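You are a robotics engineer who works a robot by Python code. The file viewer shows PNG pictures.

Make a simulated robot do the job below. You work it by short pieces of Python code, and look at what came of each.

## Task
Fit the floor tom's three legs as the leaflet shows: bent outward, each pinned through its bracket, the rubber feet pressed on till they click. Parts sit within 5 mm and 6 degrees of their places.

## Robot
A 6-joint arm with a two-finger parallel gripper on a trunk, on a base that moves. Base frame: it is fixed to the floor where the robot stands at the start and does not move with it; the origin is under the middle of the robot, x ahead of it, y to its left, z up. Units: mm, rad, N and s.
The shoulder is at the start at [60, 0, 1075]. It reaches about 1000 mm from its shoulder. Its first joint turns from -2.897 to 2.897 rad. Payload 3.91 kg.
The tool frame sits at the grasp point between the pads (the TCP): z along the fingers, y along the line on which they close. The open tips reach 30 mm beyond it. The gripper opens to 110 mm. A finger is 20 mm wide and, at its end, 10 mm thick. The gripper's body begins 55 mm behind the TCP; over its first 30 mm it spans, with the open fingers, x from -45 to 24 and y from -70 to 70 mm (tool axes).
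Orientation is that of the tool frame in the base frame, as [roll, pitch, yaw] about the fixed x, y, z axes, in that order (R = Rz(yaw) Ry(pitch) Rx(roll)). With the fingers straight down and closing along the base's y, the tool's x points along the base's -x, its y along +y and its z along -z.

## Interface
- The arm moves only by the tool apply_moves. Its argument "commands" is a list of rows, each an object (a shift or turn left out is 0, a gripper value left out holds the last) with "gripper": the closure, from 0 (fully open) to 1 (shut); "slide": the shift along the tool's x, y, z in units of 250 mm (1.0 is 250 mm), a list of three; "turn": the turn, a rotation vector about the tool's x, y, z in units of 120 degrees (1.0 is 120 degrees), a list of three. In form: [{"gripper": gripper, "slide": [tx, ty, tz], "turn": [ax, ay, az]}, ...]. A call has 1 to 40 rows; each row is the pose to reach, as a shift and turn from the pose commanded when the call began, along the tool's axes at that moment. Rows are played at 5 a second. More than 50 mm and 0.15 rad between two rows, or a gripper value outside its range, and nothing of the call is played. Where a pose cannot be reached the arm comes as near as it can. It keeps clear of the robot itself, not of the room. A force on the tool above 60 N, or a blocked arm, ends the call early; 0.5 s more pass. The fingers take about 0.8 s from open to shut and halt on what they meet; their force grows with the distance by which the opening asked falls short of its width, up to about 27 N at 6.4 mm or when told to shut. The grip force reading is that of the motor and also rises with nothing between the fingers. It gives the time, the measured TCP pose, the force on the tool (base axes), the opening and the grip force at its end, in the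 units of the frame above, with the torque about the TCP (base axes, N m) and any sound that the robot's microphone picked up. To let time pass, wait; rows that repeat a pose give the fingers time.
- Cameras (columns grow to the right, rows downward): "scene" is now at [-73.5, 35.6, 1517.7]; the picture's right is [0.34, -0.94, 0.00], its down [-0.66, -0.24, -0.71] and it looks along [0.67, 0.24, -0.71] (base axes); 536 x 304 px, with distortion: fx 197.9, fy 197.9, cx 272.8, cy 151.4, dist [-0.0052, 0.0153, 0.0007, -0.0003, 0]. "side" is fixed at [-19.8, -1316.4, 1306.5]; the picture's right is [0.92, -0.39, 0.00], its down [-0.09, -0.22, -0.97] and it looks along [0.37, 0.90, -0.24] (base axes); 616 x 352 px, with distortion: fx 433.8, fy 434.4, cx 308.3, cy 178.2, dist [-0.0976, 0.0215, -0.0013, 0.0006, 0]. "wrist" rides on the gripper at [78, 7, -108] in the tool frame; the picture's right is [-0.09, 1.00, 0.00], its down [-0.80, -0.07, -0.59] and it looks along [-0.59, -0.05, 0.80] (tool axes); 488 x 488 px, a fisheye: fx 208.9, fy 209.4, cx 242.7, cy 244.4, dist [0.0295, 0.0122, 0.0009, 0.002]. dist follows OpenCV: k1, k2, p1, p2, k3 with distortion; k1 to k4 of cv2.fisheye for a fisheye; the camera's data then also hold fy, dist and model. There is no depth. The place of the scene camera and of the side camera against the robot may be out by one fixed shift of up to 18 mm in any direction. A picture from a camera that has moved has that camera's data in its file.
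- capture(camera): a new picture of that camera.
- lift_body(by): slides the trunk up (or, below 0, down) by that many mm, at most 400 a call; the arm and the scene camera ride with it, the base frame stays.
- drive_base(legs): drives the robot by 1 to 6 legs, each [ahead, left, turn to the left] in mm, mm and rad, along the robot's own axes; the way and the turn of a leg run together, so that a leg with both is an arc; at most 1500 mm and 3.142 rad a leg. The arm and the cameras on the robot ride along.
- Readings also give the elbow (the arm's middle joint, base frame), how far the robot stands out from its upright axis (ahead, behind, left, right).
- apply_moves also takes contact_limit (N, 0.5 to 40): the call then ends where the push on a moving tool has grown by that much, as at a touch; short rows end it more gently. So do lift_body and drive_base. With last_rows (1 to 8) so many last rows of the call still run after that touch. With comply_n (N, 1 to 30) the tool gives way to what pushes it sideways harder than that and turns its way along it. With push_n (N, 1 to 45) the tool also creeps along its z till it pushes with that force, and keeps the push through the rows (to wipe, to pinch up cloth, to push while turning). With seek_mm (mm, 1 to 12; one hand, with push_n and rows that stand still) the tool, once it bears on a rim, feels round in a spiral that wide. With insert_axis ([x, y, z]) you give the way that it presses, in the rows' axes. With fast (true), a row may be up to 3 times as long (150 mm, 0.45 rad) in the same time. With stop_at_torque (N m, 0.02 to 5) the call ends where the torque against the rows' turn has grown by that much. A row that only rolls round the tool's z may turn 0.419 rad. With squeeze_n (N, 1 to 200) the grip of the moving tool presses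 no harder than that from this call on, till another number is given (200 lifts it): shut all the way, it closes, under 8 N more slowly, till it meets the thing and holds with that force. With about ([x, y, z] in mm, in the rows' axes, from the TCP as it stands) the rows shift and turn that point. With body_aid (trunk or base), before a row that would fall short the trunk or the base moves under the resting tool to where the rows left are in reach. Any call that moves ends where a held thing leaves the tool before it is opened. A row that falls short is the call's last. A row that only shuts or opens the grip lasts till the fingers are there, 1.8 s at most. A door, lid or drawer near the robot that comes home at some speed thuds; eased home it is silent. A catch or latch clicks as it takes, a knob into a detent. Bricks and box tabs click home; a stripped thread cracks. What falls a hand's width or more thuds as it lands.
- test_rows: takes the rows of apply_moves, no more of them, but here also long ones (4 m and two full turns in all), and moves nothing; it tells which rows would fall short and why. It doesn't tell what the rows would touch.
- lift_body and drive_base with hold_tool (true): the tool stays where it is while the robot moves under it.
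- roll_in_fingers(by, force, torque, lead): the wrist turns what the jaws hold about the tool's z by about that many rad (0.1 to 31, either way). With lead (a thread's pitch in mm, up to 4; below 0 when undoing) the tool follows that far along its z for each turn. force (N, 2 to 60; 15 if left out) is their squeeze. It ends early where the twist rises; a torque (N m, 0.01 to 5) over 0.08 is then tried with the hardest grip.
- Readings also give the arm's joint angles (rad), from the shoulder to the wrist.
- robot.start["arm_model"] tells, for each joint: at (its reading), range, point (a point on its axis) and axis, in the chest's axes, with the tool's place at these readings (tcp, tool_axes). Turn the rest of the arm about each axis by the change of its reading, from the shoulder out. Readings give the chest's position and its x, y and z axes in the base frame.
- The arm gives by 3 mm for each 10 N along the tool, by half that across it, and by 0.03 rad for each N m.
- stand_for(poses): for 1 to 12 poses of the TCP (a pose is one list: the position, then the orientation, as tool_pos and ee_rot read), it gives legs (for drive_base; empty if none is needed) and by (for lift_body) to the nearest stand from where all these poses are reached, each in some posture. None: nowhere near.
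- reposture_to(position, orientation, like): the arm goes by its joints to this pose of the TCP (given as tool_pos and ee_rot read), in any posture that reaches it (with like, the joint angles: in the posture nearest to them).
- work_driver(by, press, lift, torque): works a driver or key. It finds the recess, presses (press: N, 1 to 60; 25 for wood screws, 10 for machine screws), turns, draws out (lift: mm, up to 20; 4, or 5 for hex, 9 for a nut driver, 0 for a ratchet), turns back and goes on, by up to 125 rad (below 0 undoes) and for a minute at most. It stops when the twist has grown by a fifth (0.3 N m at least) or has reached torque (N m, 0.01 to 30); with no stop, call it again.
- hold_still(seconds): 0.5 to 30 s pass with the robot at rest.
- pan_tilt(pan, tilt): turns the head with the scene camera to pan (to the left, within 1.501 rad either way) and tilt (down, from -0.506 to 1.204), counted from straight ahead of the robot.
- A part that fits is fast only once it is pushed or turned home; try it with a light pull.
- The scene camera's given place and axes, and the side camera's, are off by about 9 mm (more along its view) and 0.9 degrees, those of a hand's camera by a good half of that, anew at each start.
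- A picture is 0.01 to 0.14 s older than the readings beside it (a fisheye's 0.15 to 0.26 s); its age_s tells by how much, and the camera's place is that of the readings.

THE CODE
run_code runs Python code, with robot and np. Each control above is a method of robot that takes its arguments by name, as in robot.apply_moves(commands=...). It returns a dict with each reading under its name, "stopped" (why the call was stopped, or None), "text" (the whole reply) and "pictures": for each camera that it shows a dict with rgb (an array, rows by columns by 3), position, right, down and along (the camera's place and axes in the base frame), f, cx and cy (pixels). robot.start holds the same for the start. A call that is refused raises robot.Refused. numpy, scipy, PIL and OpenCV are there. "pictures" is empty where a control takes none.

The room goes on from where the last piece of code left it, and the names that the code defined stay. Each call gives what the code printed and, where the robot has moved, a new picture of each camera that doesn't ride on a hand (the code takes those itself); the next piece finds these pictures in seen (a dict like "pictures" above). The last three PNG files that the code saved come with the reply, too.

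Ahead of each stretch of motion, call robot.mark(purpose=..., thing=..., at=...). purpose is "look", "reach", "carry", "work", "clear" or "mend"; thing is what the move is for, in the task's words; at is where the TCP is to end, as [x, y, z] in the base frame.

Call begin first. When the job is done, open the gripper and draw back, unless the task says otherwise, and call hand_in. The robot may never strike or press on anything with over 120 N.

Request:
begin()

```text
The code runs in /workdir/runs/start0.
t: 0.0
tool_pos: [91.5, 327.8, 1270.9]
ee_rot: [-3.142, 0.001, 3.141]
wrist_force: [0.3, -0.6, -0.6]
ft_torque: [0.01, -0.01, 0.01]
grip_width: 110.0
gripper_force: 0.0
joint angles: [-1.676, 0.023, 0.0, 1.496, 0.0, 1.623, 1.676]
elbow: [64.1, -41.2, 1507.1]
trunk travel left (down, up): [-490.0, 50.0]
robot x, y, heading: [-1.6, 0.1, -0.001]
stands out: [280.0, 280.0, 398.0, 280.0]
chest position: [-1.4, 0.1, 1074.3]
chest axes: [[1.0, 0.0, 0.0005], [0.0, 1.0, -0.0006], [-0.0005, 0.0006, 1.0]]
head pan, tilt: [0.342, 0.784]
at 0 s; pictures: scene, side
```

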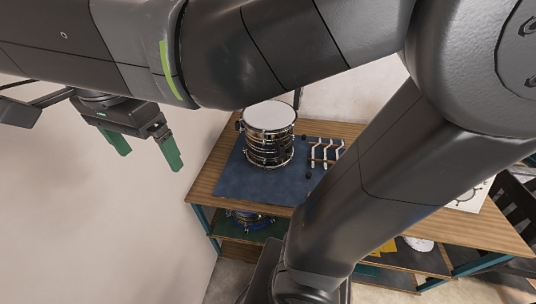

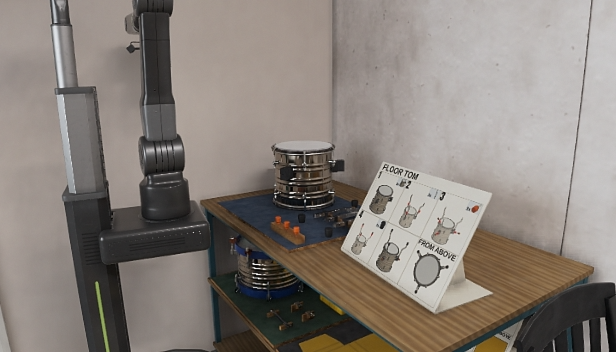

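```python
from PIL import Image
import cv2, json
print({k:(v if k not in('pictures',) else None) for k,v in robot.start.items()})
P=robot.start['pictures']
for k,p in P.items(): print(k,{a:b for a,b in p.items() if a!='rgb'})
def crop(p,box,s,name):
    im=Image.fromarray(p['rgb'] if isinstance(p,dict) else p).crop(box)
    im=im.resize((int(im.width*s),int(im.height*s)),Image.BICUBIC); im.save(name)
crop(P['side'],(330,150,510,325),6,'a.png')
crop(P['side'],(220,125,380,260),7,'b.png')
crop(P['scene'],(200,85,370,220),7,'c.png')
```

```text
{'stopped': None, 'text': 't: 0.0\ntool_pos: [91.5, 327.8, 1270.9]\nee_rot: [-3.142, 0.001, 3.141]\nwrist_force: [0.3, -0.6, -0.6]\nft_torque: [0.01, -0.01, 0.01]\ngrip_width: 110.0\ngripper_force: 0.0\njoint angles: [-1.676, 0.023, 0.0, 1.496, 0.0, 1.623, 1.676]\nelbow: [64.1, -41.2, 1507.1]\ntrunk travel left (down, up): [-490.0, 50.0]\nrobot x, y, heading: [-1.6, 0.1, -0.001]\nstands out: [280.0, 280.0, 398.0, 280.0]\nchest position: [-1.4, 0.1, 1074.3]\nchest axes: [[1.0, 0.0, 0.0005], [0.0, 1.0, -0.0006], [-0.0005, 0.0006, 1.0]]\nhead pan, tilt: [0.342, 0.784]', 't': 0.0, 'tool_pos': [91.5, 327.8, 1270.9], 'ee_rot': [-3.142, 0.001, 3.141], 'wrist_force': [0.3, -0.6, -0.6], 'ft_torque': [0.01, -0.01, 0.01], 'grip_width': 110.0, 'gripper_force': 0.0, 'joint angles': [-1.676, 0.023, 0.0, 1.496, 0.0, 1.623, 1.676], 'elbow': [64.1, -41.2, 1507.1], 'trunk travel left (down, up)': [-490.0, 50.0], 'robot x, y, heading': [-1.6, 0.1, -0.001], 'stands out': [280.0, 280.0, 398.0, 280.0], 'chest position': [-1.4, 0.1, 1074.3], 'chest axes': [[1.0, 0.0, 0.0005], [0.0, 1.0, -0.0006], [-0.0005, 0.0006, 1.0]], 'head pan, tilt': [0.342, 0.784], 'pictures': None, 'arm_model': {'at': [-1.67569, 0.02251, 0.0, 1.49522, 0.0, 1.62385, 1.67569], 'range':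 [[-2.86234, 2.86234], [-1.46608, 2.05949], [0.0, 0.0], [0.03491, 2.6529], [-2.86234, 2.86234], [-2.00713, 2.00713], [-3.00197, 3.00197]], 'point': [[60.4, -0.6, -179.9], [60.5, -0.7, 0.1], [60.3, 2.1, 129.1], [65.0, -41.0, 431.1], [52.6, 76.0, 387.3], [91.8, 326.0, 400.5], [91.7, 326.0, 330.5]], 'axis': [[-0.0005, 0.0006, -1.0], [-0.9945, -0.1047, 0.0004], [0.0, 0.0, 0.0], [-0.9945, -0.1047, 0.0004], [-0.1045, 0.9931, 0.0537], [-0.9945, -0.1047, 0.0004], [-0.0005, 0.0006, -1.0]], 'slides': [False, False, False, False, False, False, False], 'tcp': [91.7, 326.1, 195.5], 'tool_axes': [[-1.0, 0.0, 0.0005], [0.0, 1.0, 0.0006], [-0.0005, 0.0006, -1.0]]}}
scene {'position': array([ -73.5,   35.6, 1517.7]), 'right': array([ 3.357e-01, -9.420e-01,  8.000e-04]), 'down': array([-0.6647, -0.2374, -0.7084]), 'along': array([ 0.6675,  0.2373, -0.7058]), 'f': 197.9, 'cx': 272.8, 'cy': 151.4, 'fy': 197.9, 'dist': array([-0.0052,  0.0153,  0.0007, -0.0003,  0.    ]), 'model': 'radial', 'age_s': 0.09}
wrist {'position': array([  12.3,  333.7, 1378.2]), 'right': array([8.650e-02, 9.962e-01, 4.000e-04]), 'down': array([ 0.8016, -0.0698,  0.5938]), 'along': array([ 0.5917, -0.051 , -0.8046]), 'f': 208.9, 'cx': 242.7, 'cy': 244.4, 'fy': 209.4, 'dist': array([0.0295, 0.0122, 0.0009, 0.002 ]), 'model': 'fisheye', 'age_s': 0.224}
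side {'position': array([  -19.8, -1316.4,  1306.5]), 'right': array([ 0.9227, -0.3855,  0.    ]), 'down': array([-0.0936, -0.224 , -0.9701]), 'along': array([ 0.374 ,  0.8951, -0.2428]), 'f': 433.8, 'cx': 308.3, 'cy': 178.2, 'fy': 434.4, 'dist': array([-0.0976,  0.0215, -0.0013,  0.0006,  0.    ]), 'model': 'radial', 'age_s': 0.082}
at 0 s; pictures: a.png, b.png, c.png
```

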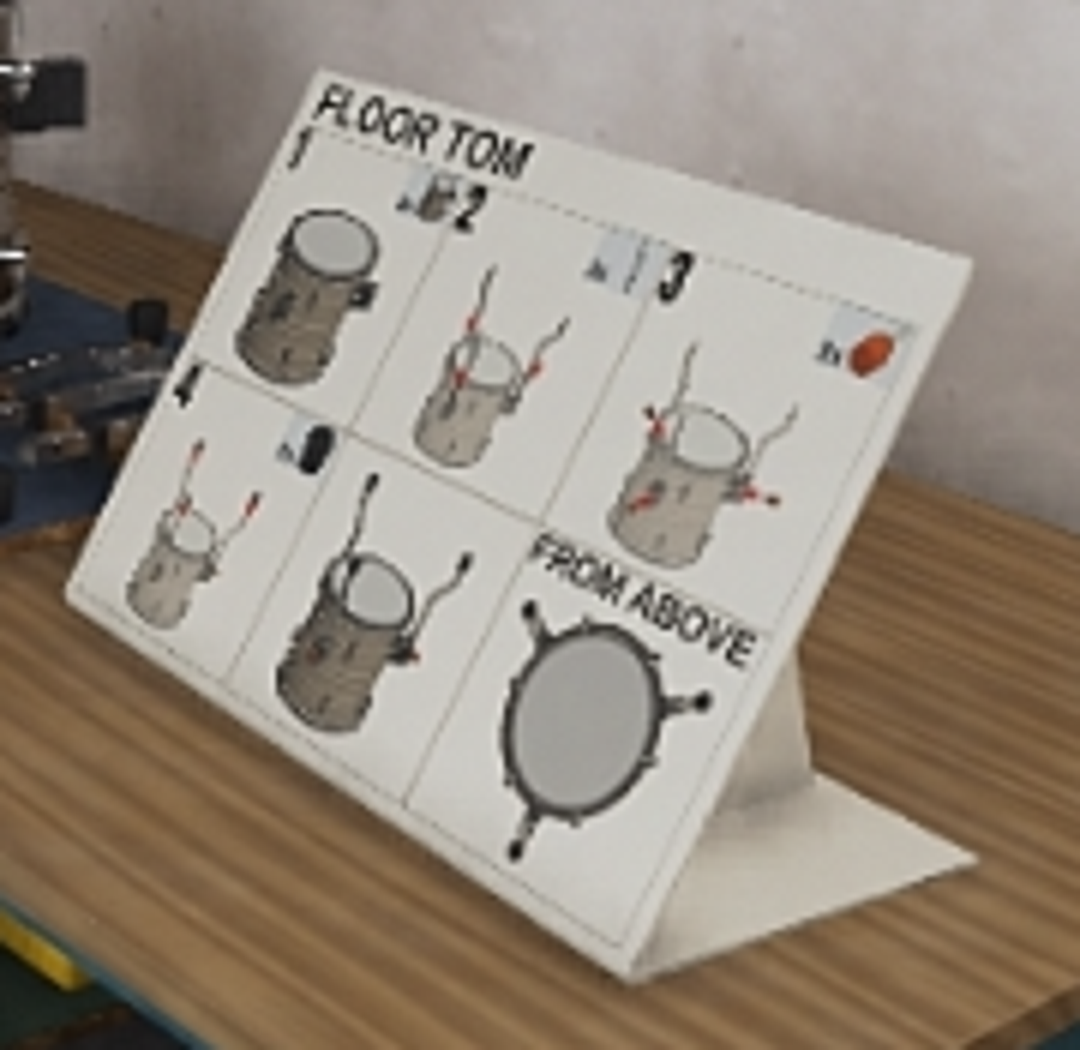

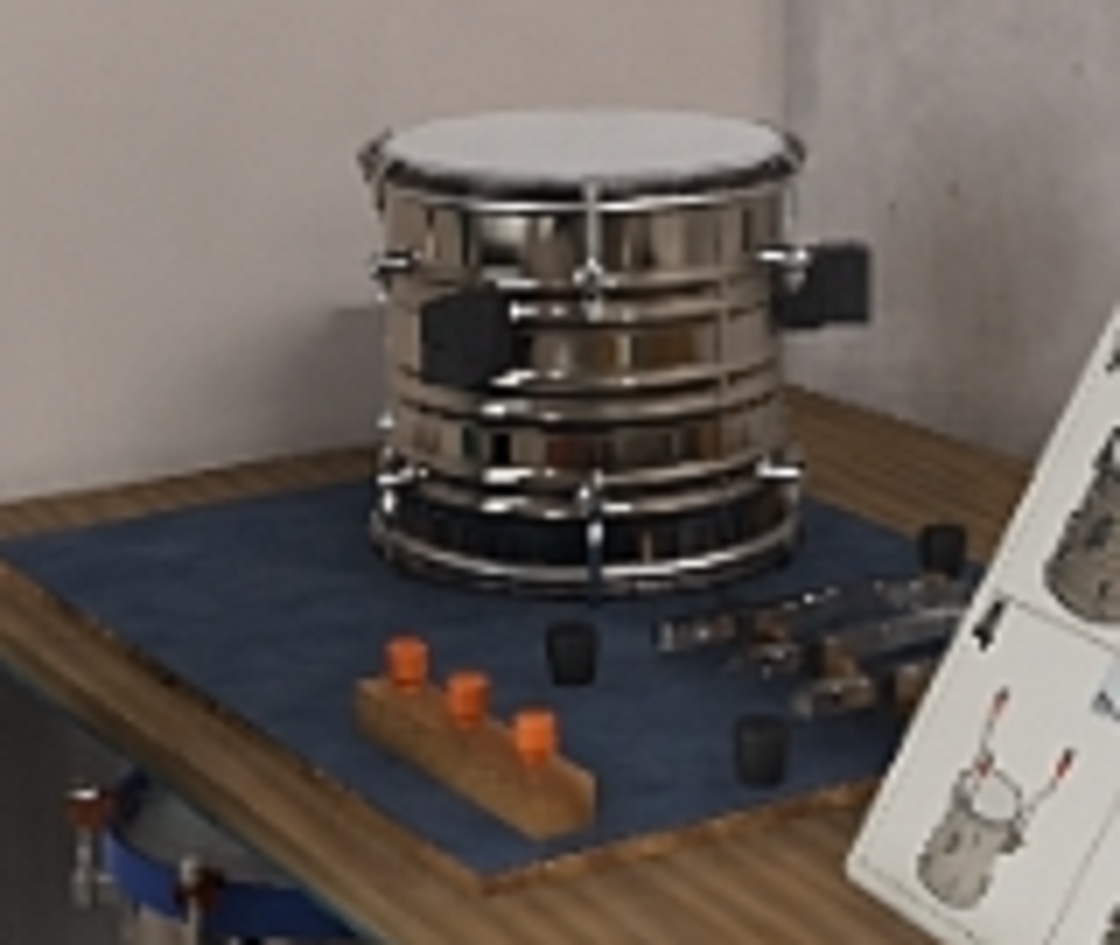

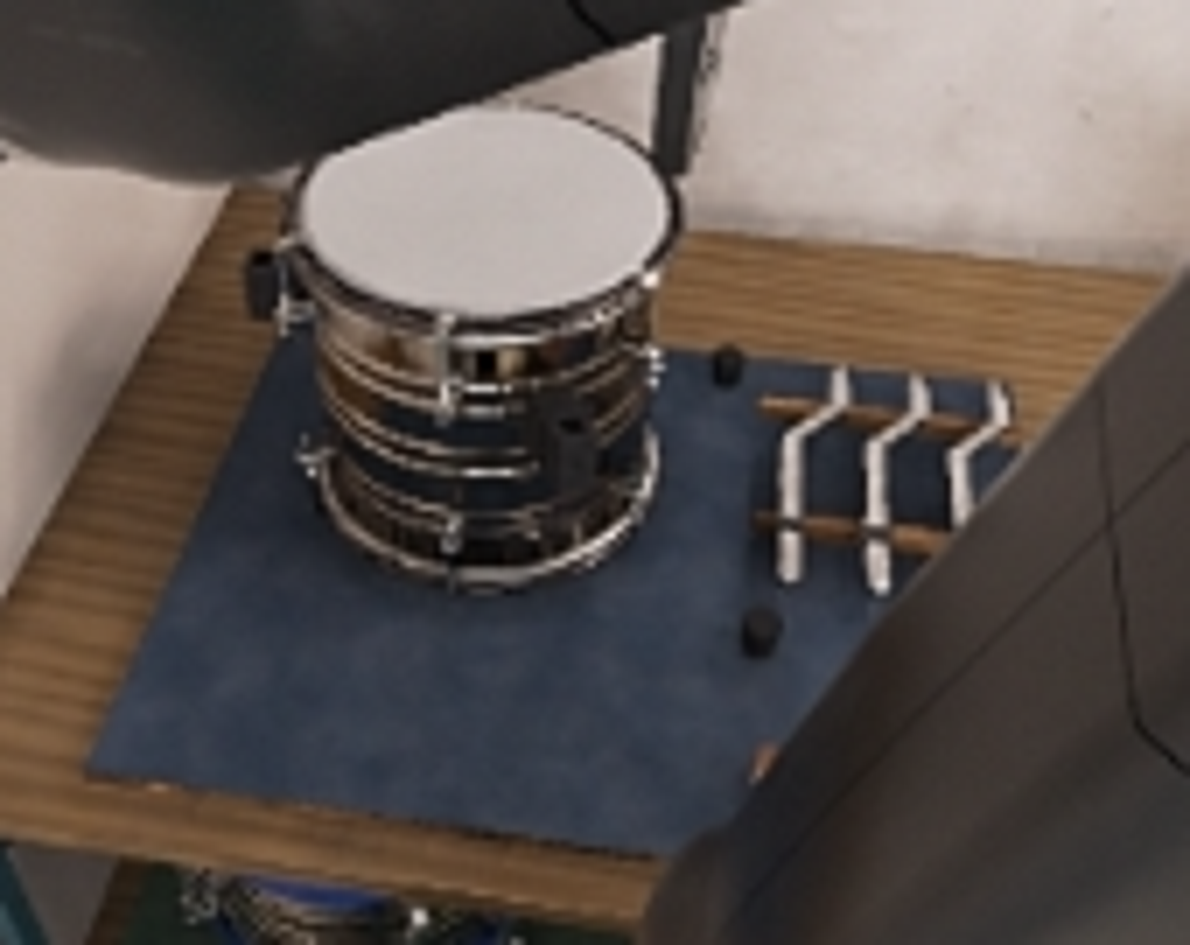

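```python
from scipy.spatial.transform import Rotation as Rot
from scipy.optimize import least_squares
np.set_printoptions(precision=3,suppress=True,linewidth=160)
def Kof(p): return np.array([[p['f'],0,p['cx']],[0,p.get('fy',p['f']),p['cy']],[0,0,1.]])
def Rof(p):
    M=np.array([p['right'],p['down'],p['along']],float).T
    u,s,vt=np.linalg.svd(M); return u@vt
def ray(p,uv):
    uv=np.array(uv,float).reshape(-1,1,2)
    if p['model']=='fisheye': n=cv2.fisheye.undistortPoints(uv,Kof(p),np.array(p['dist'],float))
    else: n=cv2.undistortPointsIter(uv,Kof(p),np.array(p['dist'],float),None,None,(3,100,1e-9))
    n=n.reshape(-1,2); d=np.c_[n,np.ones(len(n))]@Rof(p).T
    d/=np.linalg.norm(d,axis=1)[:,None]
    return d[0] if len(d)==1 else d
def proj(p,X):
    X=np.array(X,float).reshape(-1,3); c=(X-np.array(p['position']))@Rof(p)
    if p['model']=='fisheye':
        r=np.hypot(c[:,0],c[:,1]); th=np.arctan2(r,c[:,2]); k=p['dist']
        td=th*(1+k[0]*th**2+k[1]*th**4+k[2]*th**6+k[3]*th**8); s=td/np.maximum(r,1e-9)
        u=np.c_[p['f']*c[:,0]*s+p['cx'],p['fy']*c[:,1]*s+p['cy']]
    else:
        u,_=cv2.projectPoints(c,np.zeros(3),np.zeros(3),Kof(p),np.array(p['dist'],float)); u=u.reshape(-1,2)
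    return u[0] if len(u)==1 else u
def onz(p,uv,z):
    d=ray(p,uv); o=np.array(p['position'])
    if d.ndim==1: return o+d*(z-o[2])/d[2]
    return o+d*((z-o[2])/d[:,2])[:,None]
def tri(obs):
    A=np.zeros((3,3));b=np.zeros(3)
    for p,uv in obs:
        d=ray(p,uv);M=np.eye(3)-np.outer(d,d);A+=M;b+=M@np.array(p['position'])
    X=np.linalg.solve(A,b)
    return X,[np.round(proj(p,X)-uv,1) for p,uv in obs]
sc,sd=P['scene'],P['side']
cs=lambda u,v:(200+u/7-.5,85+v/7-.5)
cd=lambda u,v:(220+u/7-.5,125+v/7-.5)
print('drum top',tri([(sc,cs(486,212)),(sd,cd(582,148))]))
print('foot1',tri([(sc,cs(761,632)),(sd,cd(571,652))]))
print('foot far',tri([(sc,cs(727,366)),(sd,cd(942,548))]))
print('bracket near',tri([(sc,cs(575,455)),(sd,cd(455,340))]))
print('mat corner',tri([(sc,cs(88,775)),(sd,cd(-10,545))]))
print('leg end',tri([(sc,cs(790,580)),(sd,cd(660,635))]))
Image.fromarray(P['wrist']['rgb']).resize((976,976),Image.BICUBIC).save('a.png')
crop(P['scene'],(0,0,536,304),2.5,'b.png')
crop(P['side'],(0,0,616,352),2.3,'c.png')
```

```text
drum top (array([ 630.763,  304.036, 1004.234]), [array([ 0.1, -0.5]), array([-0.3,  0.4])])
foot1 (array([531.402,  73.326, 783.814]), [array([ 0.1, -0.2]), array([-0.2,  0.2])])
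foot far (array([795.255, 158.677, 782.653]), [array([ 0.2, -0.5]), array([-0.4,  0.5])])
bracket near (array([515.631, 203.95 , 922.536]), [array([ 0.1, -0.4]), array([-0.3,  0.3])])
mat corner (array([298.95 , 453.233, 758.776]), [array([ 0.5, -1. ]), array([-1. ,  0.6])])
leg end (array([577.784,  63.978, 789.943]), [array([ 0.1, -0.2]), array([-0.2,  0.2])])
at 0 s; pictures: a.png, b.png, c.png
```

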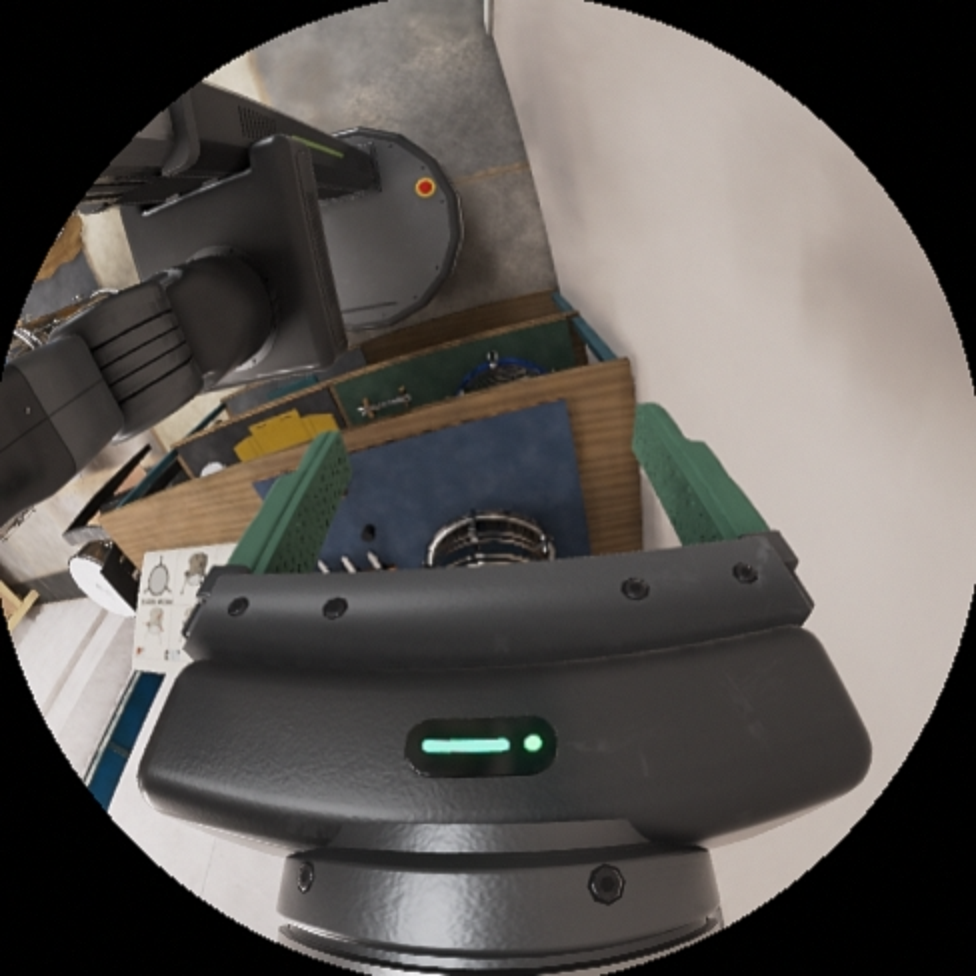

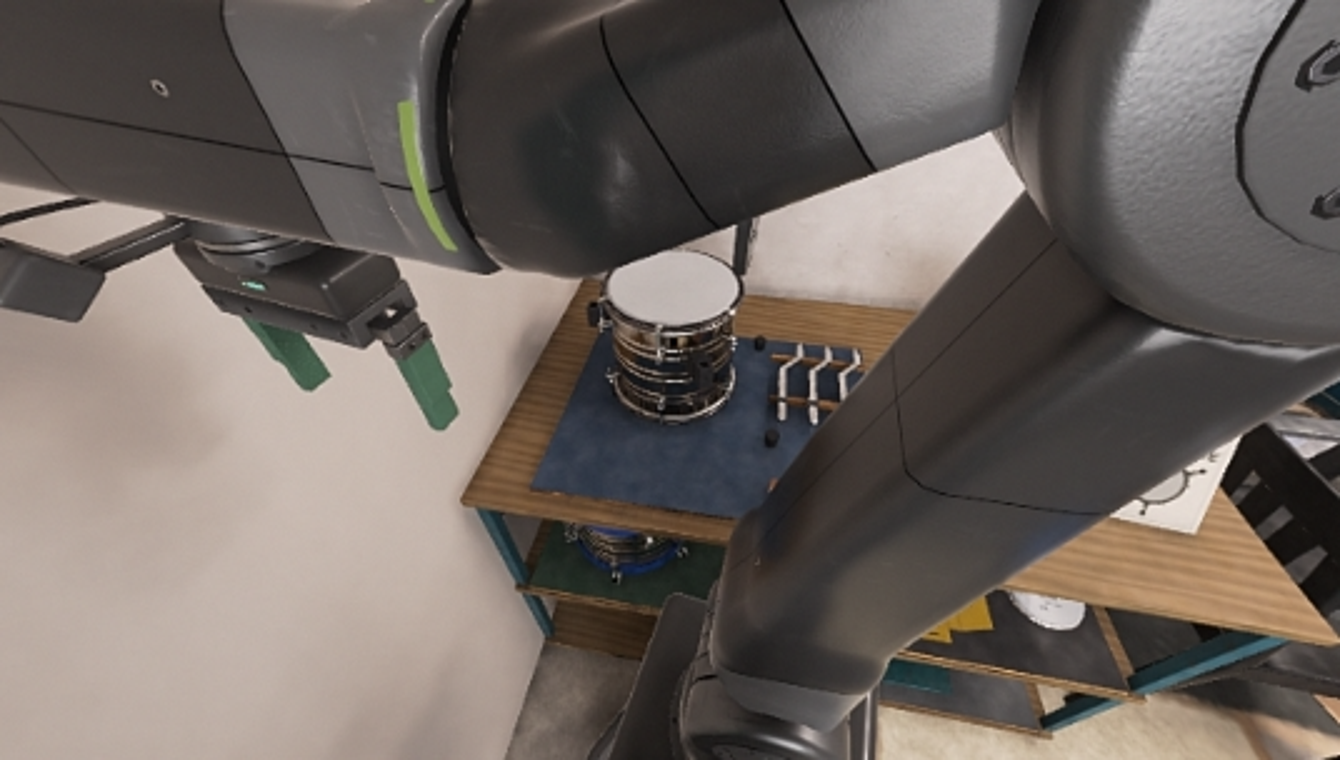

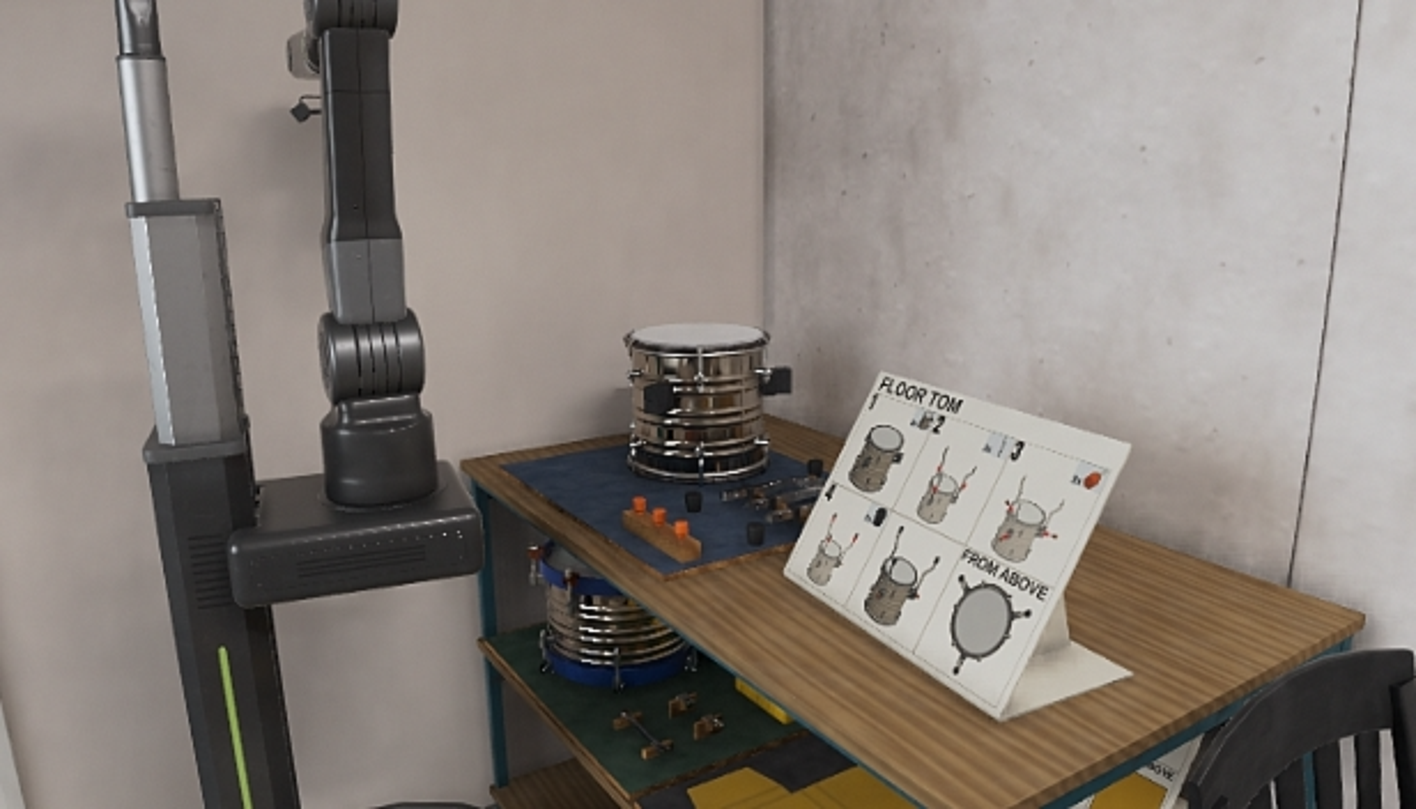

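```python
s2=lambda u,v:(u/2.5-.5,v/2.5-.5)
d2=lambda u,v:(u/2.3-.5,v/2.3-.5)
wr=P['wrist'];w2=lambda u,v:(u/2-.5,v/2-.5)
print('table near-left',tri([(sc,s2(463,499)),(sd,d2(461,462)),(wr,w2(629,361))]))
print('mat near-left',tri([(sc,s2(531,489)),(sd,d2(500,466)),(wr,w2(566,401))]))
print('foot',tri([(sc,cs(761,632)),(sd,cd(571,652)),(wr,w2(369,533))]))
for n,uv in dict(far_left=(584,280),far=(910,311),near=(1330,640)).items(): print(n,onz(sc,s2(*uv),762))
for n,uv in dict(far_left=(765,415),far_right=(1364,614),near=(870,808),matc=(666,575),leafl=(785,575),leafr=(1003,720),leafb=(1132,675)).items(): print(n,onz(sd,d2(*uv),762))
for n,uv in dict(w1=(545,643),w2=(500,755)).items(): print(n,onz(sc,s2(*uv),0))
for n,uv in dict(w1=(556,285),w2=(520,150)).items(): print(n,onz(wr,w2(*uv),0))
for uv in [(407,660),(466,695),(535,735)]: print('pin',onz(sd,cd(*uv),812))
print('foot3',onz(sd,cd(761,750),783))
for uv in [(790,580),(793,440),(840,405),(842,368),(878,592),(876,448),(920,410),(918,375),(960,458),(1000,420),(995,383)]: print('leg',onz(sc,cs(*uv),790))
# rectified leaflet from averaged frames
fr=[robot.capture(camera='side')['pictures']['side']['rgb'].astype(float) for i in range(8)]
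av=np.mean(fr,0)
src=np.float32([(330+u/6-.5,150+v/6-.5) for u,v in [(318,70),(968,260),(630,978),(66,595)]])
H=cv2.getPerspectiveTransform(src,np.float32([(0,0),(1400,0),(1400,1000),(0,1000)]))
Image.fromarray(np.clip(cv2.warpPerspective(av,H,(1400,1000),flags=cv2.INTER_LANCZOS4),0,255).astype(np.uint8)).save('a.png')
g=(255*(av/255)**0.6).astype(np.uint8)
crop(g,(260,135,370,255),10,'b.png')
fr=[robot.capture(camera='scene')['pictures']['scene']['rgb'].astype(float) for i in range(8)]
g=(255*(np.mean(fr,0)/255)**0.6).astype(np.uint8)
crop(g,(225,95,355,190),10,'c.png')
```

```text
table near-left (array([239.214, 550.355, 751.276]), [array([1.7, 0.7]), array([-0.5, -0.4]), array([1.8, 0.3])])
mat near-left (array([294.045, 442.535, 767.107]), [array([ 1.7, -0.4]), array([-0.6, -0.3]), array([ 1.5, -0.8])])
foot (array([527.317,  65.989, 789.539]), [array([1.6, 0.1]), array([-0.5, -0.5]), array([ 1.6, -0.5])])
far_left [912.005 672.115 762.   ]
far [1064.793 -165.914  762.   ]
near [ 463.239 -722.402  762.   ]
far_left [916.751 610.822 762.   ]
far_right [1174.495 -610.332  762.   ]
near [ 396.835 -681.422  762.   ]
matc [ 409.639 -132.43   762.   ]
leafl [ 558.939 -194.955  762.   ]
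leafr [ 595.711 -612.333  762.   ]
leafb [ 785.625 -597.907  762.   ]
w1 [235.94  559.999   0.   ]
w2 [-21.277 531.374   0.   ]
w1 [234.55  538.804   0.   ]
w2 [-197.701  451.484    0.   ]
pin [424.762  19.853 812.   ]
pin [434.55 -37.96 812.  ]
pin [445.62  -99.935 812.   ]
foot3 [565.084 -88.847 783.   ]
leg [576.213  64.032 790.   ]
leg [715.041  90.075 790.   ]
leg [766.553  63.427 790.   ]
leg [811.168  69.763 790.   ]
leg [585.829   5.175 790.   ]
leg [727.537  29.19  790.   ]
leg [781.787   3.752 790.   ]
leg [823.134  11.018 790.   ]
leg [737.967 -31.973 790.   ]
leg [791.079 -56.066 790.   ]
leg [834.017 -47.982 790.   ]
at 0 s; pictures: a.png, b.png, c.png
```

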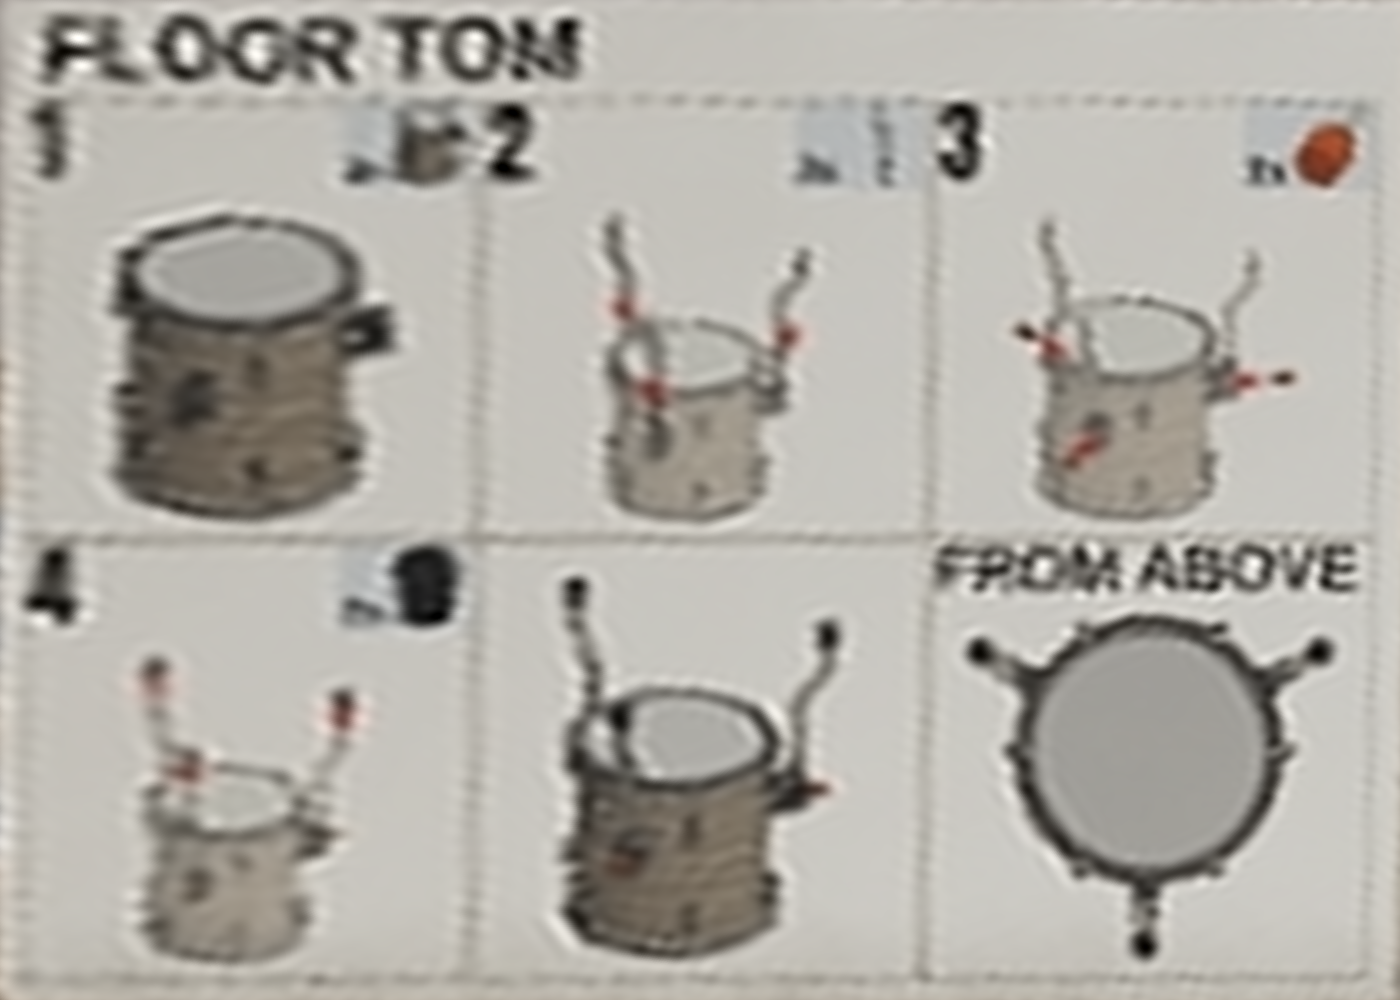

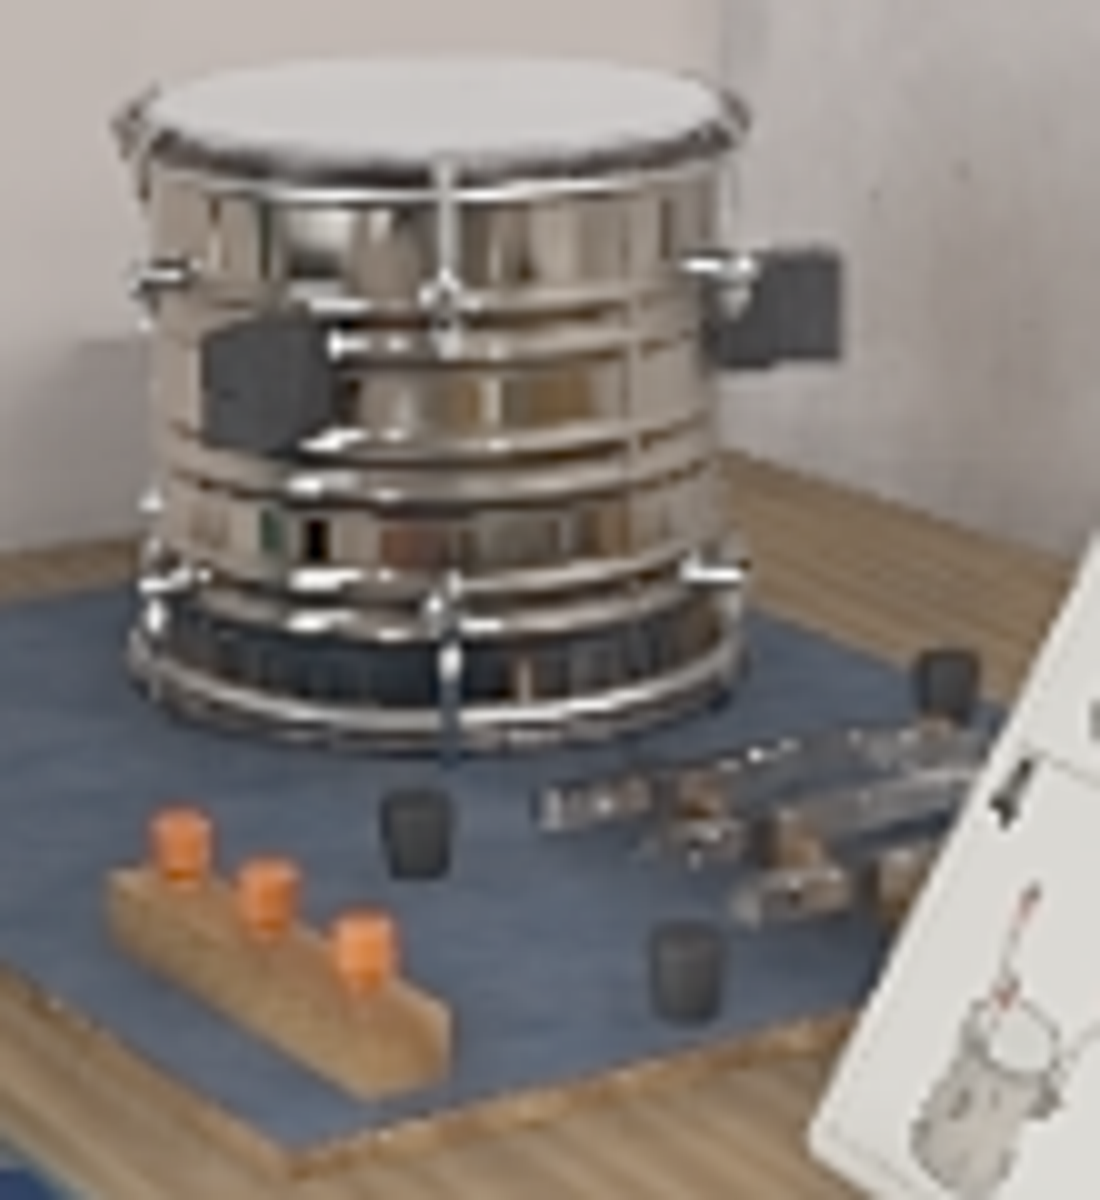

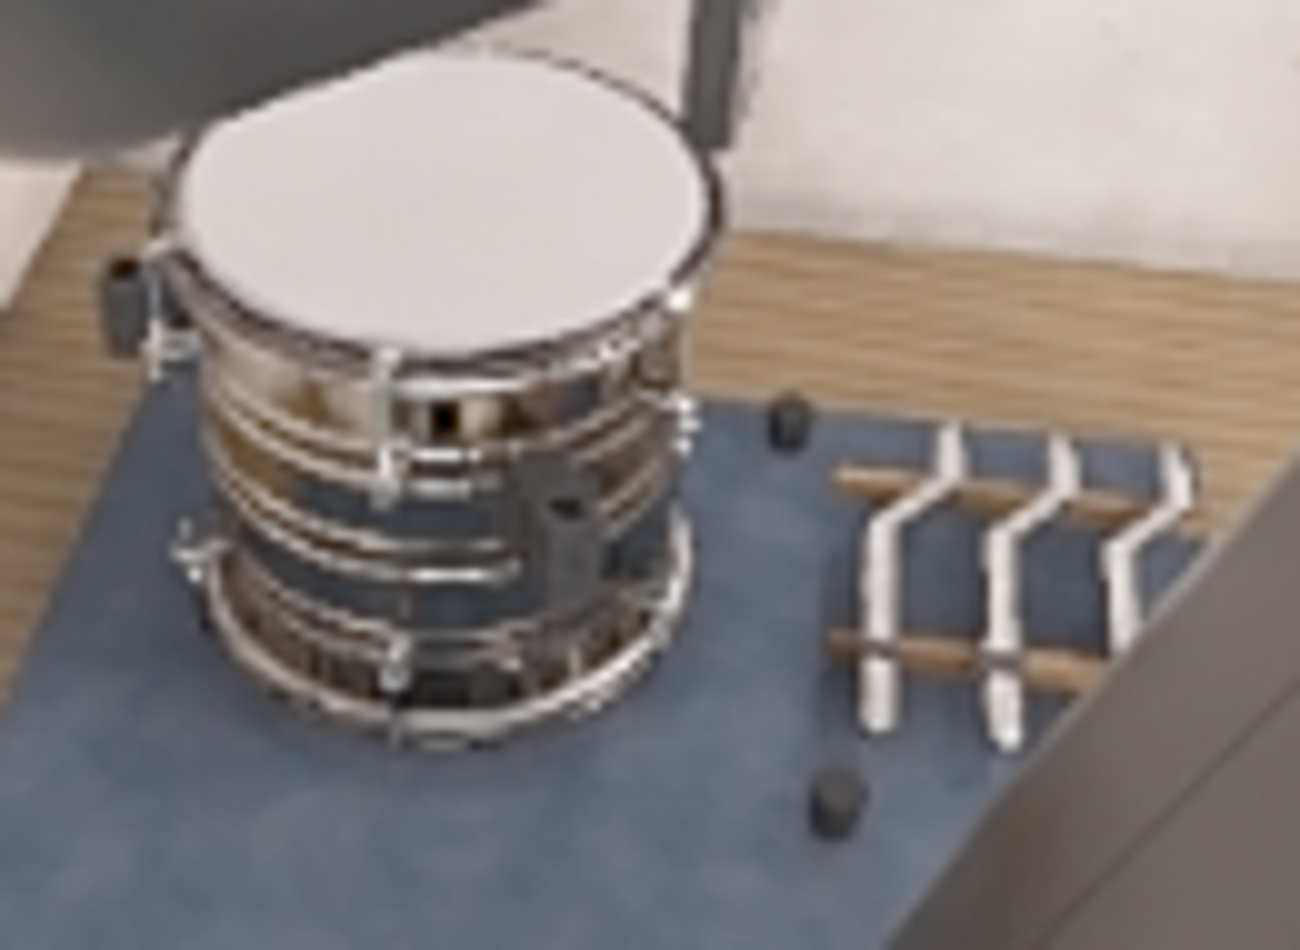

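```python
AM=robot.start['arm_model']
q0=np.array(AM['at']);PT=np.array(AM['point']);AX=np.array(AM['axis']);RG=np.array(AM['range'])
T0=np.array(AM['tcp']);R0=np.array(AM['tool_axes']).T
J=[0,1,3,4,5,6]
def rv(a,t):
    a=np.array(a,float);return Rot.from_rotvec(a/np.linalg.norm(a)*t).as_matrix()
def fk(q,full=False):
    R=np.eye(3);t=np.zeros(3);pts=[];axs=[]
    for j in J:
        pts.append(R@PT[j]+t);axs.append(R@AX[j])
        Rj=rv(AX[j],q[j]-q0[j]);tj=PT[j]-Rj@PT[j]
        t=R@tj+t;R=R@Rj
    if full: return R@T0+t,R@R0,np.array(pts),np.array(axs)
    return R@T0+t,R@R0
def Rz(a): return rv([0,0,1],a)
def ik(p,R,ch,qs=None):
    # ch=(x,y,z,heading)
    C=Rz(ch[3]);p=C.T@(np.array(p)-np.array(ch[:3]));R=C.T@R
    if qs is None:
        w=p-205*R[:,2]; qs=np.array([-np.arctan2(w[1],w[0]-60),0.8,0,1.3,0,1.0,0.]);qs[6]=-qs[0]
    q=np.array(qs,float)
    for i in range(150):
        pp,RR,pts,axs=fk(q,True)
        e=np.r_[(p-pp)/300,Rot.from_matrix(R@RR.T).as_rotvec()]
        if np.linalg.norm(e)<1e-4: break
        Jm=np.vstack([np.cross(axs,pp-pts).T/300,axs.T])
        dq=Jm.T@np.linalg.solve(Jm@Jm.T+1e-3*np.eye(6),e)
        q[J]+=dq*min(1,0.3/np.abs(dq).max())
    m=min(min(q[j]-RG[j,0],RG[j,1]-q[j]) for j in J)
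    return q,(m if np.linalg.norm(e)<2e-3 else -9)
TH=np.radians(10.3);U=np.array([np.cos(TH),np.sin(TH),0]);V=np.array([-np.sin(TH),np.cos(TH),0]);Z=np.array([0,0,1.])
def tb(u,v,z): return u*U+v*V+z*Z
def bt(X): X=np.array(X);return np.array([X@U,X@V,X@Z]).T
DC=np.array([631,304,0.])
print(bt(DC),bt([239,550,0]),bt([912,672,0]),bt([236,560,0]),bt([-21,531,0]),bt([576,64,0]),bt([425,20,0]))
def legR(a,b,phi):
    n=np.cross(a,b); z=np.cos(phi)*n-np.sin(phi)*a; y=-b
    return np.array([np.cross(y,z),y,z]).T
for bu in (0,30):
  for bv in (0,100,170):
    ch=np.r_[tb(bu,bv,1124),TH]
    for ph in (30,35,40,45,50):
        phi=np.radians(ph);out=[]
        R=legR(U,-V,phi);p=np.array([576,64,790.])+100*U-10*R[:,2]
        q,m=ik(p,R,ch);out.append(round(m,2))
        for an in (210,90,-30):
            r=Rz(np.radians(an))@U;R=legR(Z,r,phi);p=DC+152*r+1000*Z-10*R[:,2]
            q,m=ik(p,R,ch);out.append(round(m,2))
        print(bu,bv,ph,out)
```

```text
[675.187 186.277   0.   ] [333.49  498.403   0.   ] [1017.458  498.103    0.   ] [332.326 508.778   0.   ] [ 74.282 526.198   0.   ] [578.161 -40.021   0.   ] [421.727 -56.313   0.   ]
0 0 30 [np.float64(0.4), np.float64(0.35), -9, np.float64(0.81)]
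0 0 35 [np.float64(0.25), np.float64(0.41), -9, np.float64(0.8)]
0 0 40 [np.float64(0.08), np.float64(0.47), -9, np.float64(0.79)]
0 0 45 [np.float64(-0.11), np.float64(0.55), -9, np.float64(0.77)]
0 0 50 [-9, np.float64(0.64), -9, np.float64(0.74)]
0 100 30 [np.float64(0.36), np.float64(0.25), -9, np.float64(0.75)]
0 100 35 [np.float64(0.2), np.float64(0.32), -9, np.float64(0.74)]
0 100 40 [np.float64(0.02), np.float64(0.4), -9, np.float64(0.73)]
0 100 45 [-9, np.float64(0.5), np.float64(-0.52), np.float64(0.72)]
0 100 50 [-9, np.float64(0.61), np.float64(-0.26), np.float64(0.7)]
0 170 30 [np.float64(0.27), np.float64(0.19), -9, np.float64(0.66)]
0 170 35 [np.float64(0.08), np.float64(0.27), -9, np.float64(0.66)]
0 170 40 [-9, np.float64(0.36), np.float64(-0.48), np.float64(0.65)]
0 170 45 [-9, np.float64(0.47), np.float64(-0.31), np.float64(0.64)]
0 170 50 [-9, np.float64(0.6), np.float64(-0.16), np.float64(0.63)]
30 0 30 [np.float64(0.5), np.float64(0.29), -9, np.float64(0.93)]
30 0 35 [np.float64(0.37), np.float64(0.35), -9, np.float64(0.92)]
30 0 40 [np.float64(0.23), np.float64(0.41), -9, np.float64(0.91)]
30 0 45 [np.float64(0.08), np.float64(0.49), -9, np.float64(0.89)]
30 0 50 [np.float64(-0.07), np.float64(0.57), np.float64(-0.3), np.float64(0.87)]
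30 100 30 [np.float64(0.47), np.float64(0.18), np.float64(-0.72), np.float64(0.87)]
30 100 35 [np.float64(0.33), np.float64(0.25), np.float64(-0.5), np.float64(0.86)]
30 100 40 [np.float64(0.19), np.float64(0.33), np.float64(-0.36), np.float64(0.86)]
30 100 45 [np.float64(0.04), np.float64(0.42), np.float64(-0.23), np.float64(0.85)]
30 100 50 [np.float64(-0.14), np.float64(0.54), np.float64(-0.1), np.float64(0.83)]
30 170 30 [np.float64(0.42), np.float64(0.12), np.float64(-0.53), np.float64(0.79)]
30 170 35 [np.float64(0.28), np.float64(0.19), np.float64(-0.41), np.float64(0.79)]
30 170 40 [np.float64(0.13), np.float64(0.28), np.float64(-0.28), np.float64(0.78)]
30 170 45 [np.float64(-0.06), np.float64(0.39), np.float64(-0.16), np.float64(0.78)]
30 170 50 [-9, np.float64(0.52), np.float64(-0.04), np.float64(0.77)]
at 0 s; pictures: none, as the robot has not moved
```

```python
S=dict(robot.start); GR=[0.0]
def upd(r):
    for k,v in r.items():
        if k!='pictures': S[k]=v
    return r
def pose(r=None):
    r=r or S
    return np.array(r['tool_pos'],float),Rot.from_euler('xyz',r['ee_rot']).as_matrix()
def gw(w): return float(np.clip(1-w/110,0,1))
def mkrows(poses,gs=None,base=None):
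    p0,Rr=base or pose();rows=[]
    for i,(p,R) in enumerate(poses):
        d=dict(slide=(Rr.T@(p-p0)/250).tolist(),turn=(Rot.from_matrix(Rr.T@R).as_rotvec()/np.radians(120)).tolist())
        if gs is not None: d['gripper']=float(gs[i])
        rows.append(d)
    return rows
from scipy.ndimage import gaussian_filter1d
def path(wps,v=42,w=0.13,blend=25,start=None,ease=True):
    W=[start or pose()]+list(wps);ps=[];qs=[]
    for (a,A),(b,B) in zip(W[:-1],W[1:]):
        r=Rot.from_matrix(A.T@B).as_rotvec();n=max(2,int(max(np.linalg.norm(b-a),np.linalg.norm(r)*v/w)))
        t=np.arange(n)/n
        ps.append(a+np.outer(t,b-a));qs.append((Rot.from_matrix(A)*Rot.from_rotvec(np.outer(t,r))).as_quat())
    ps=np.vstack(ps+[W[-1][0]]);qs=np.vstack(qs+[Rot.from_matrix(W[-1][1]).as_quat()])
    for i in range(1,len(qs)):
        if qs[i]@qs[i-1]<0: qs[i]*=-1
    X=np.c_[ps,qs]
    if len(W)>2 and blend>0:
        k=min(len(X)-1,int(2*blend))
        Y=np.vstack([2*X[0]-X[k:0:-1],X,2*X[-1]-X[-2:-k-2:-1]])
        X=gaussian_filter1d(Y,k/4.01,axis=0)[k:k+len(X)]
    Rs=Rot.from_quat(X[:,3:])
    ds=np.maximum(np.linalg.norm(np.diff(X[:,:3],axis=0),axis=1)/v,(Rs[:-1].inv()*Rs[1:]).magnitude()/w)
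    s=np.r_[0,np.cumsum(ds)];L=s[-1];n=1
    while True:
        i=np.arange(n);st=np.minimum(1,np.minimum(i+1,n-i)/3) if ease else np.ones(n)
        if st.sum()>=L: break
        n+=1
    ss=np.cumsum(st)/st.sum()*L
    Y=np.array([np.interp(ss,s,X[:,k]) for k in range(7)]).T
    return [(y[:3],Rot.from_quat(y[3:]).as_matrix()) for y in Y]
def show(r):
    print('t',r['t'],'stop:',r['stopped'],'| pos',r['tool_pos'],'F',r['wrist_force'],'T',r['ft_torque'],'w',r['grip_width'],r['gripper_force'],'q',r['joint angles'])
    skip=('t:','tool_pos','ee_rot','wrist_force','ft_torque','grip_width','gripper_force','joint angles','elbow','trunk travel','robot x','stands out','chest','head pan')
    for l in r['text'].split('\n'):
        if l.strip() and not l.startswith(skip): print('   >',l)
def go(wps,width=None,v=42,w=0.13,blend=25,ease=True,**kw):
    ps=path(wps,v,w,blend,ease=ease);gs=None
    if width is not None: gs=GR[0]+(gw(width)-GR[0])*np.minimum(1,np.arange(1,len(ps)+1)/max(1,min(5,len(ps)*0.7)));GR[0]=gw(width)
    for i in range(0,len(ps),40):
        r=upd(robot.apply_moves(commands=mkrows(ps[i:i+40],None if gs is None else gs[i:i+40]),**kw))
        if r['stopped']: break
    show(r);p,R=pose();print('   err',p-wps[-1][0],np.degrees(Rot.from_matrix(R@wps[-1][1].T).as_rotvec()))
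    return r
def test(wps):
    r=robot.test_rows(commands=mkrows(wps));print(r['text'])
def chest(): return np.r_[S['chest position'],S['robot x, y, heading'][2]]
def check(wps,ch=None,q=None,start=None,**k):
    q=np.array(S['joint angles']) if q is None else q;ch=chest() if ch is None else ch;ms=[];dm=0
    for p,R in path(wps,start=start,**k):
        q2,m=ik(p,R,ch,q);dm=max(dm,np.abs(q2-q).max());q=q2;ms.append(m)
    print('rows',len(ms),'min margin',round(min(ms),2),'max step',round(dm,2),'end q',q);return q
PIC={}
def snap(name,n=4,cam='wrist'):
    rs=[robot.capture(camera=cam) for i in range(n+1)][1:]
    p=dict(rs[-1]['pictures'][cam]);p['av']=np.mean([r['pictures'][cam]['rgb'].astype(float) for r in rs],0);p['rgb']=p['av'].round().astype(np.uint8)
    if 'tool_pos' in rs[-1]: upd(rs[-1])
    p['tool']=pose();PIC[name]=p;return p
def view(p,box=None,s=2,name='a.png',gam=0.7,pts=None,lines=None,grid=0):
    a=p.get('av',p['rgb']).astype(float);box=box or (0,0,a.shape[1],a.shape[0]);box=[int(b) for b in box]
    a=(255*(a/255)**gam)[box[1]:box[3],box[0]:box[2]]
    im=np.clip(cv2.resize(a,None,fx=s,fy=s,interpolation=cv2.INTER_CUBIC),0,255).astype(np.uint8).copy()
    f=lambda uv:((np.array(uv).reshape(-1,2)-box[:2]+.5)*s-.5)
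    if grid:
        for u in range(-(-box[0]//grid)*grid,box[2],grid):
            x=int(f([u,0])[0,0]);cv2.line(im,(x,0),(x,8),(255,255,0),1);cv2.putText(im,str(u),(x-12,20),0,.4,(255,255,0),1)
        for v in range(-(-box[1]//grid)*grid,box[3],grid):
            y=int(f([0,v])[0,1]);cv2.line(im,(0,y),(8,y),(255,255,0),1);cv2.putText(im,str(v),(10,y+4),0,.4,(255,255,0),1)
    if pts is not None:
        for uv in f(proj(p,pts)): cv2.circle(im,tuple(int(round(x)) for x in uv),2,(255,0,0),-1)
    for L in (lines or []):
        cv2.polylines(im,[(f(proj(p,L))*16).round().astype(np.int32)],False,(0,255,0),1,cv2.LINE_AA,4)
    Image.fromarray(im).save(name)
    return lambda u,v:np.array([(u+.5)/s-.5+box[0],(v+.5)/s-.5+box[1]])
wp=[(np.array([510,190,1130.]),legR(U,-V,np.radians(24)))]
check(wp);test(wp)
robot.mark(purpose='reach',thing='first leg',at=[695,86,795])
go(wp)
p=snap('w1');view(p,s=2.6)
```

```text
rows 14 min margin 0.23 max step 0.15 end q [-0.483  0.663  0.     1.102  0.123  1.776  0.303]
every row is in reach
t 3.3 stop: None | pos [512.0, 190.0, 1128.2] F [0.2, 0.6, 0.7] T [-0.03, -0.02, -0.02] w 110.0 0.2 q [-0.482, 0.661, 0.0, 1.108, 0.12, 1.773, 0.302]
   > joints allow a turn about the tool's z of: [2.618, -3.316]
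   err [ 2.   0.  -1.8] [-0.145  0.039 -0.064]
at 3 s; pictures: scene, side, a.png
```

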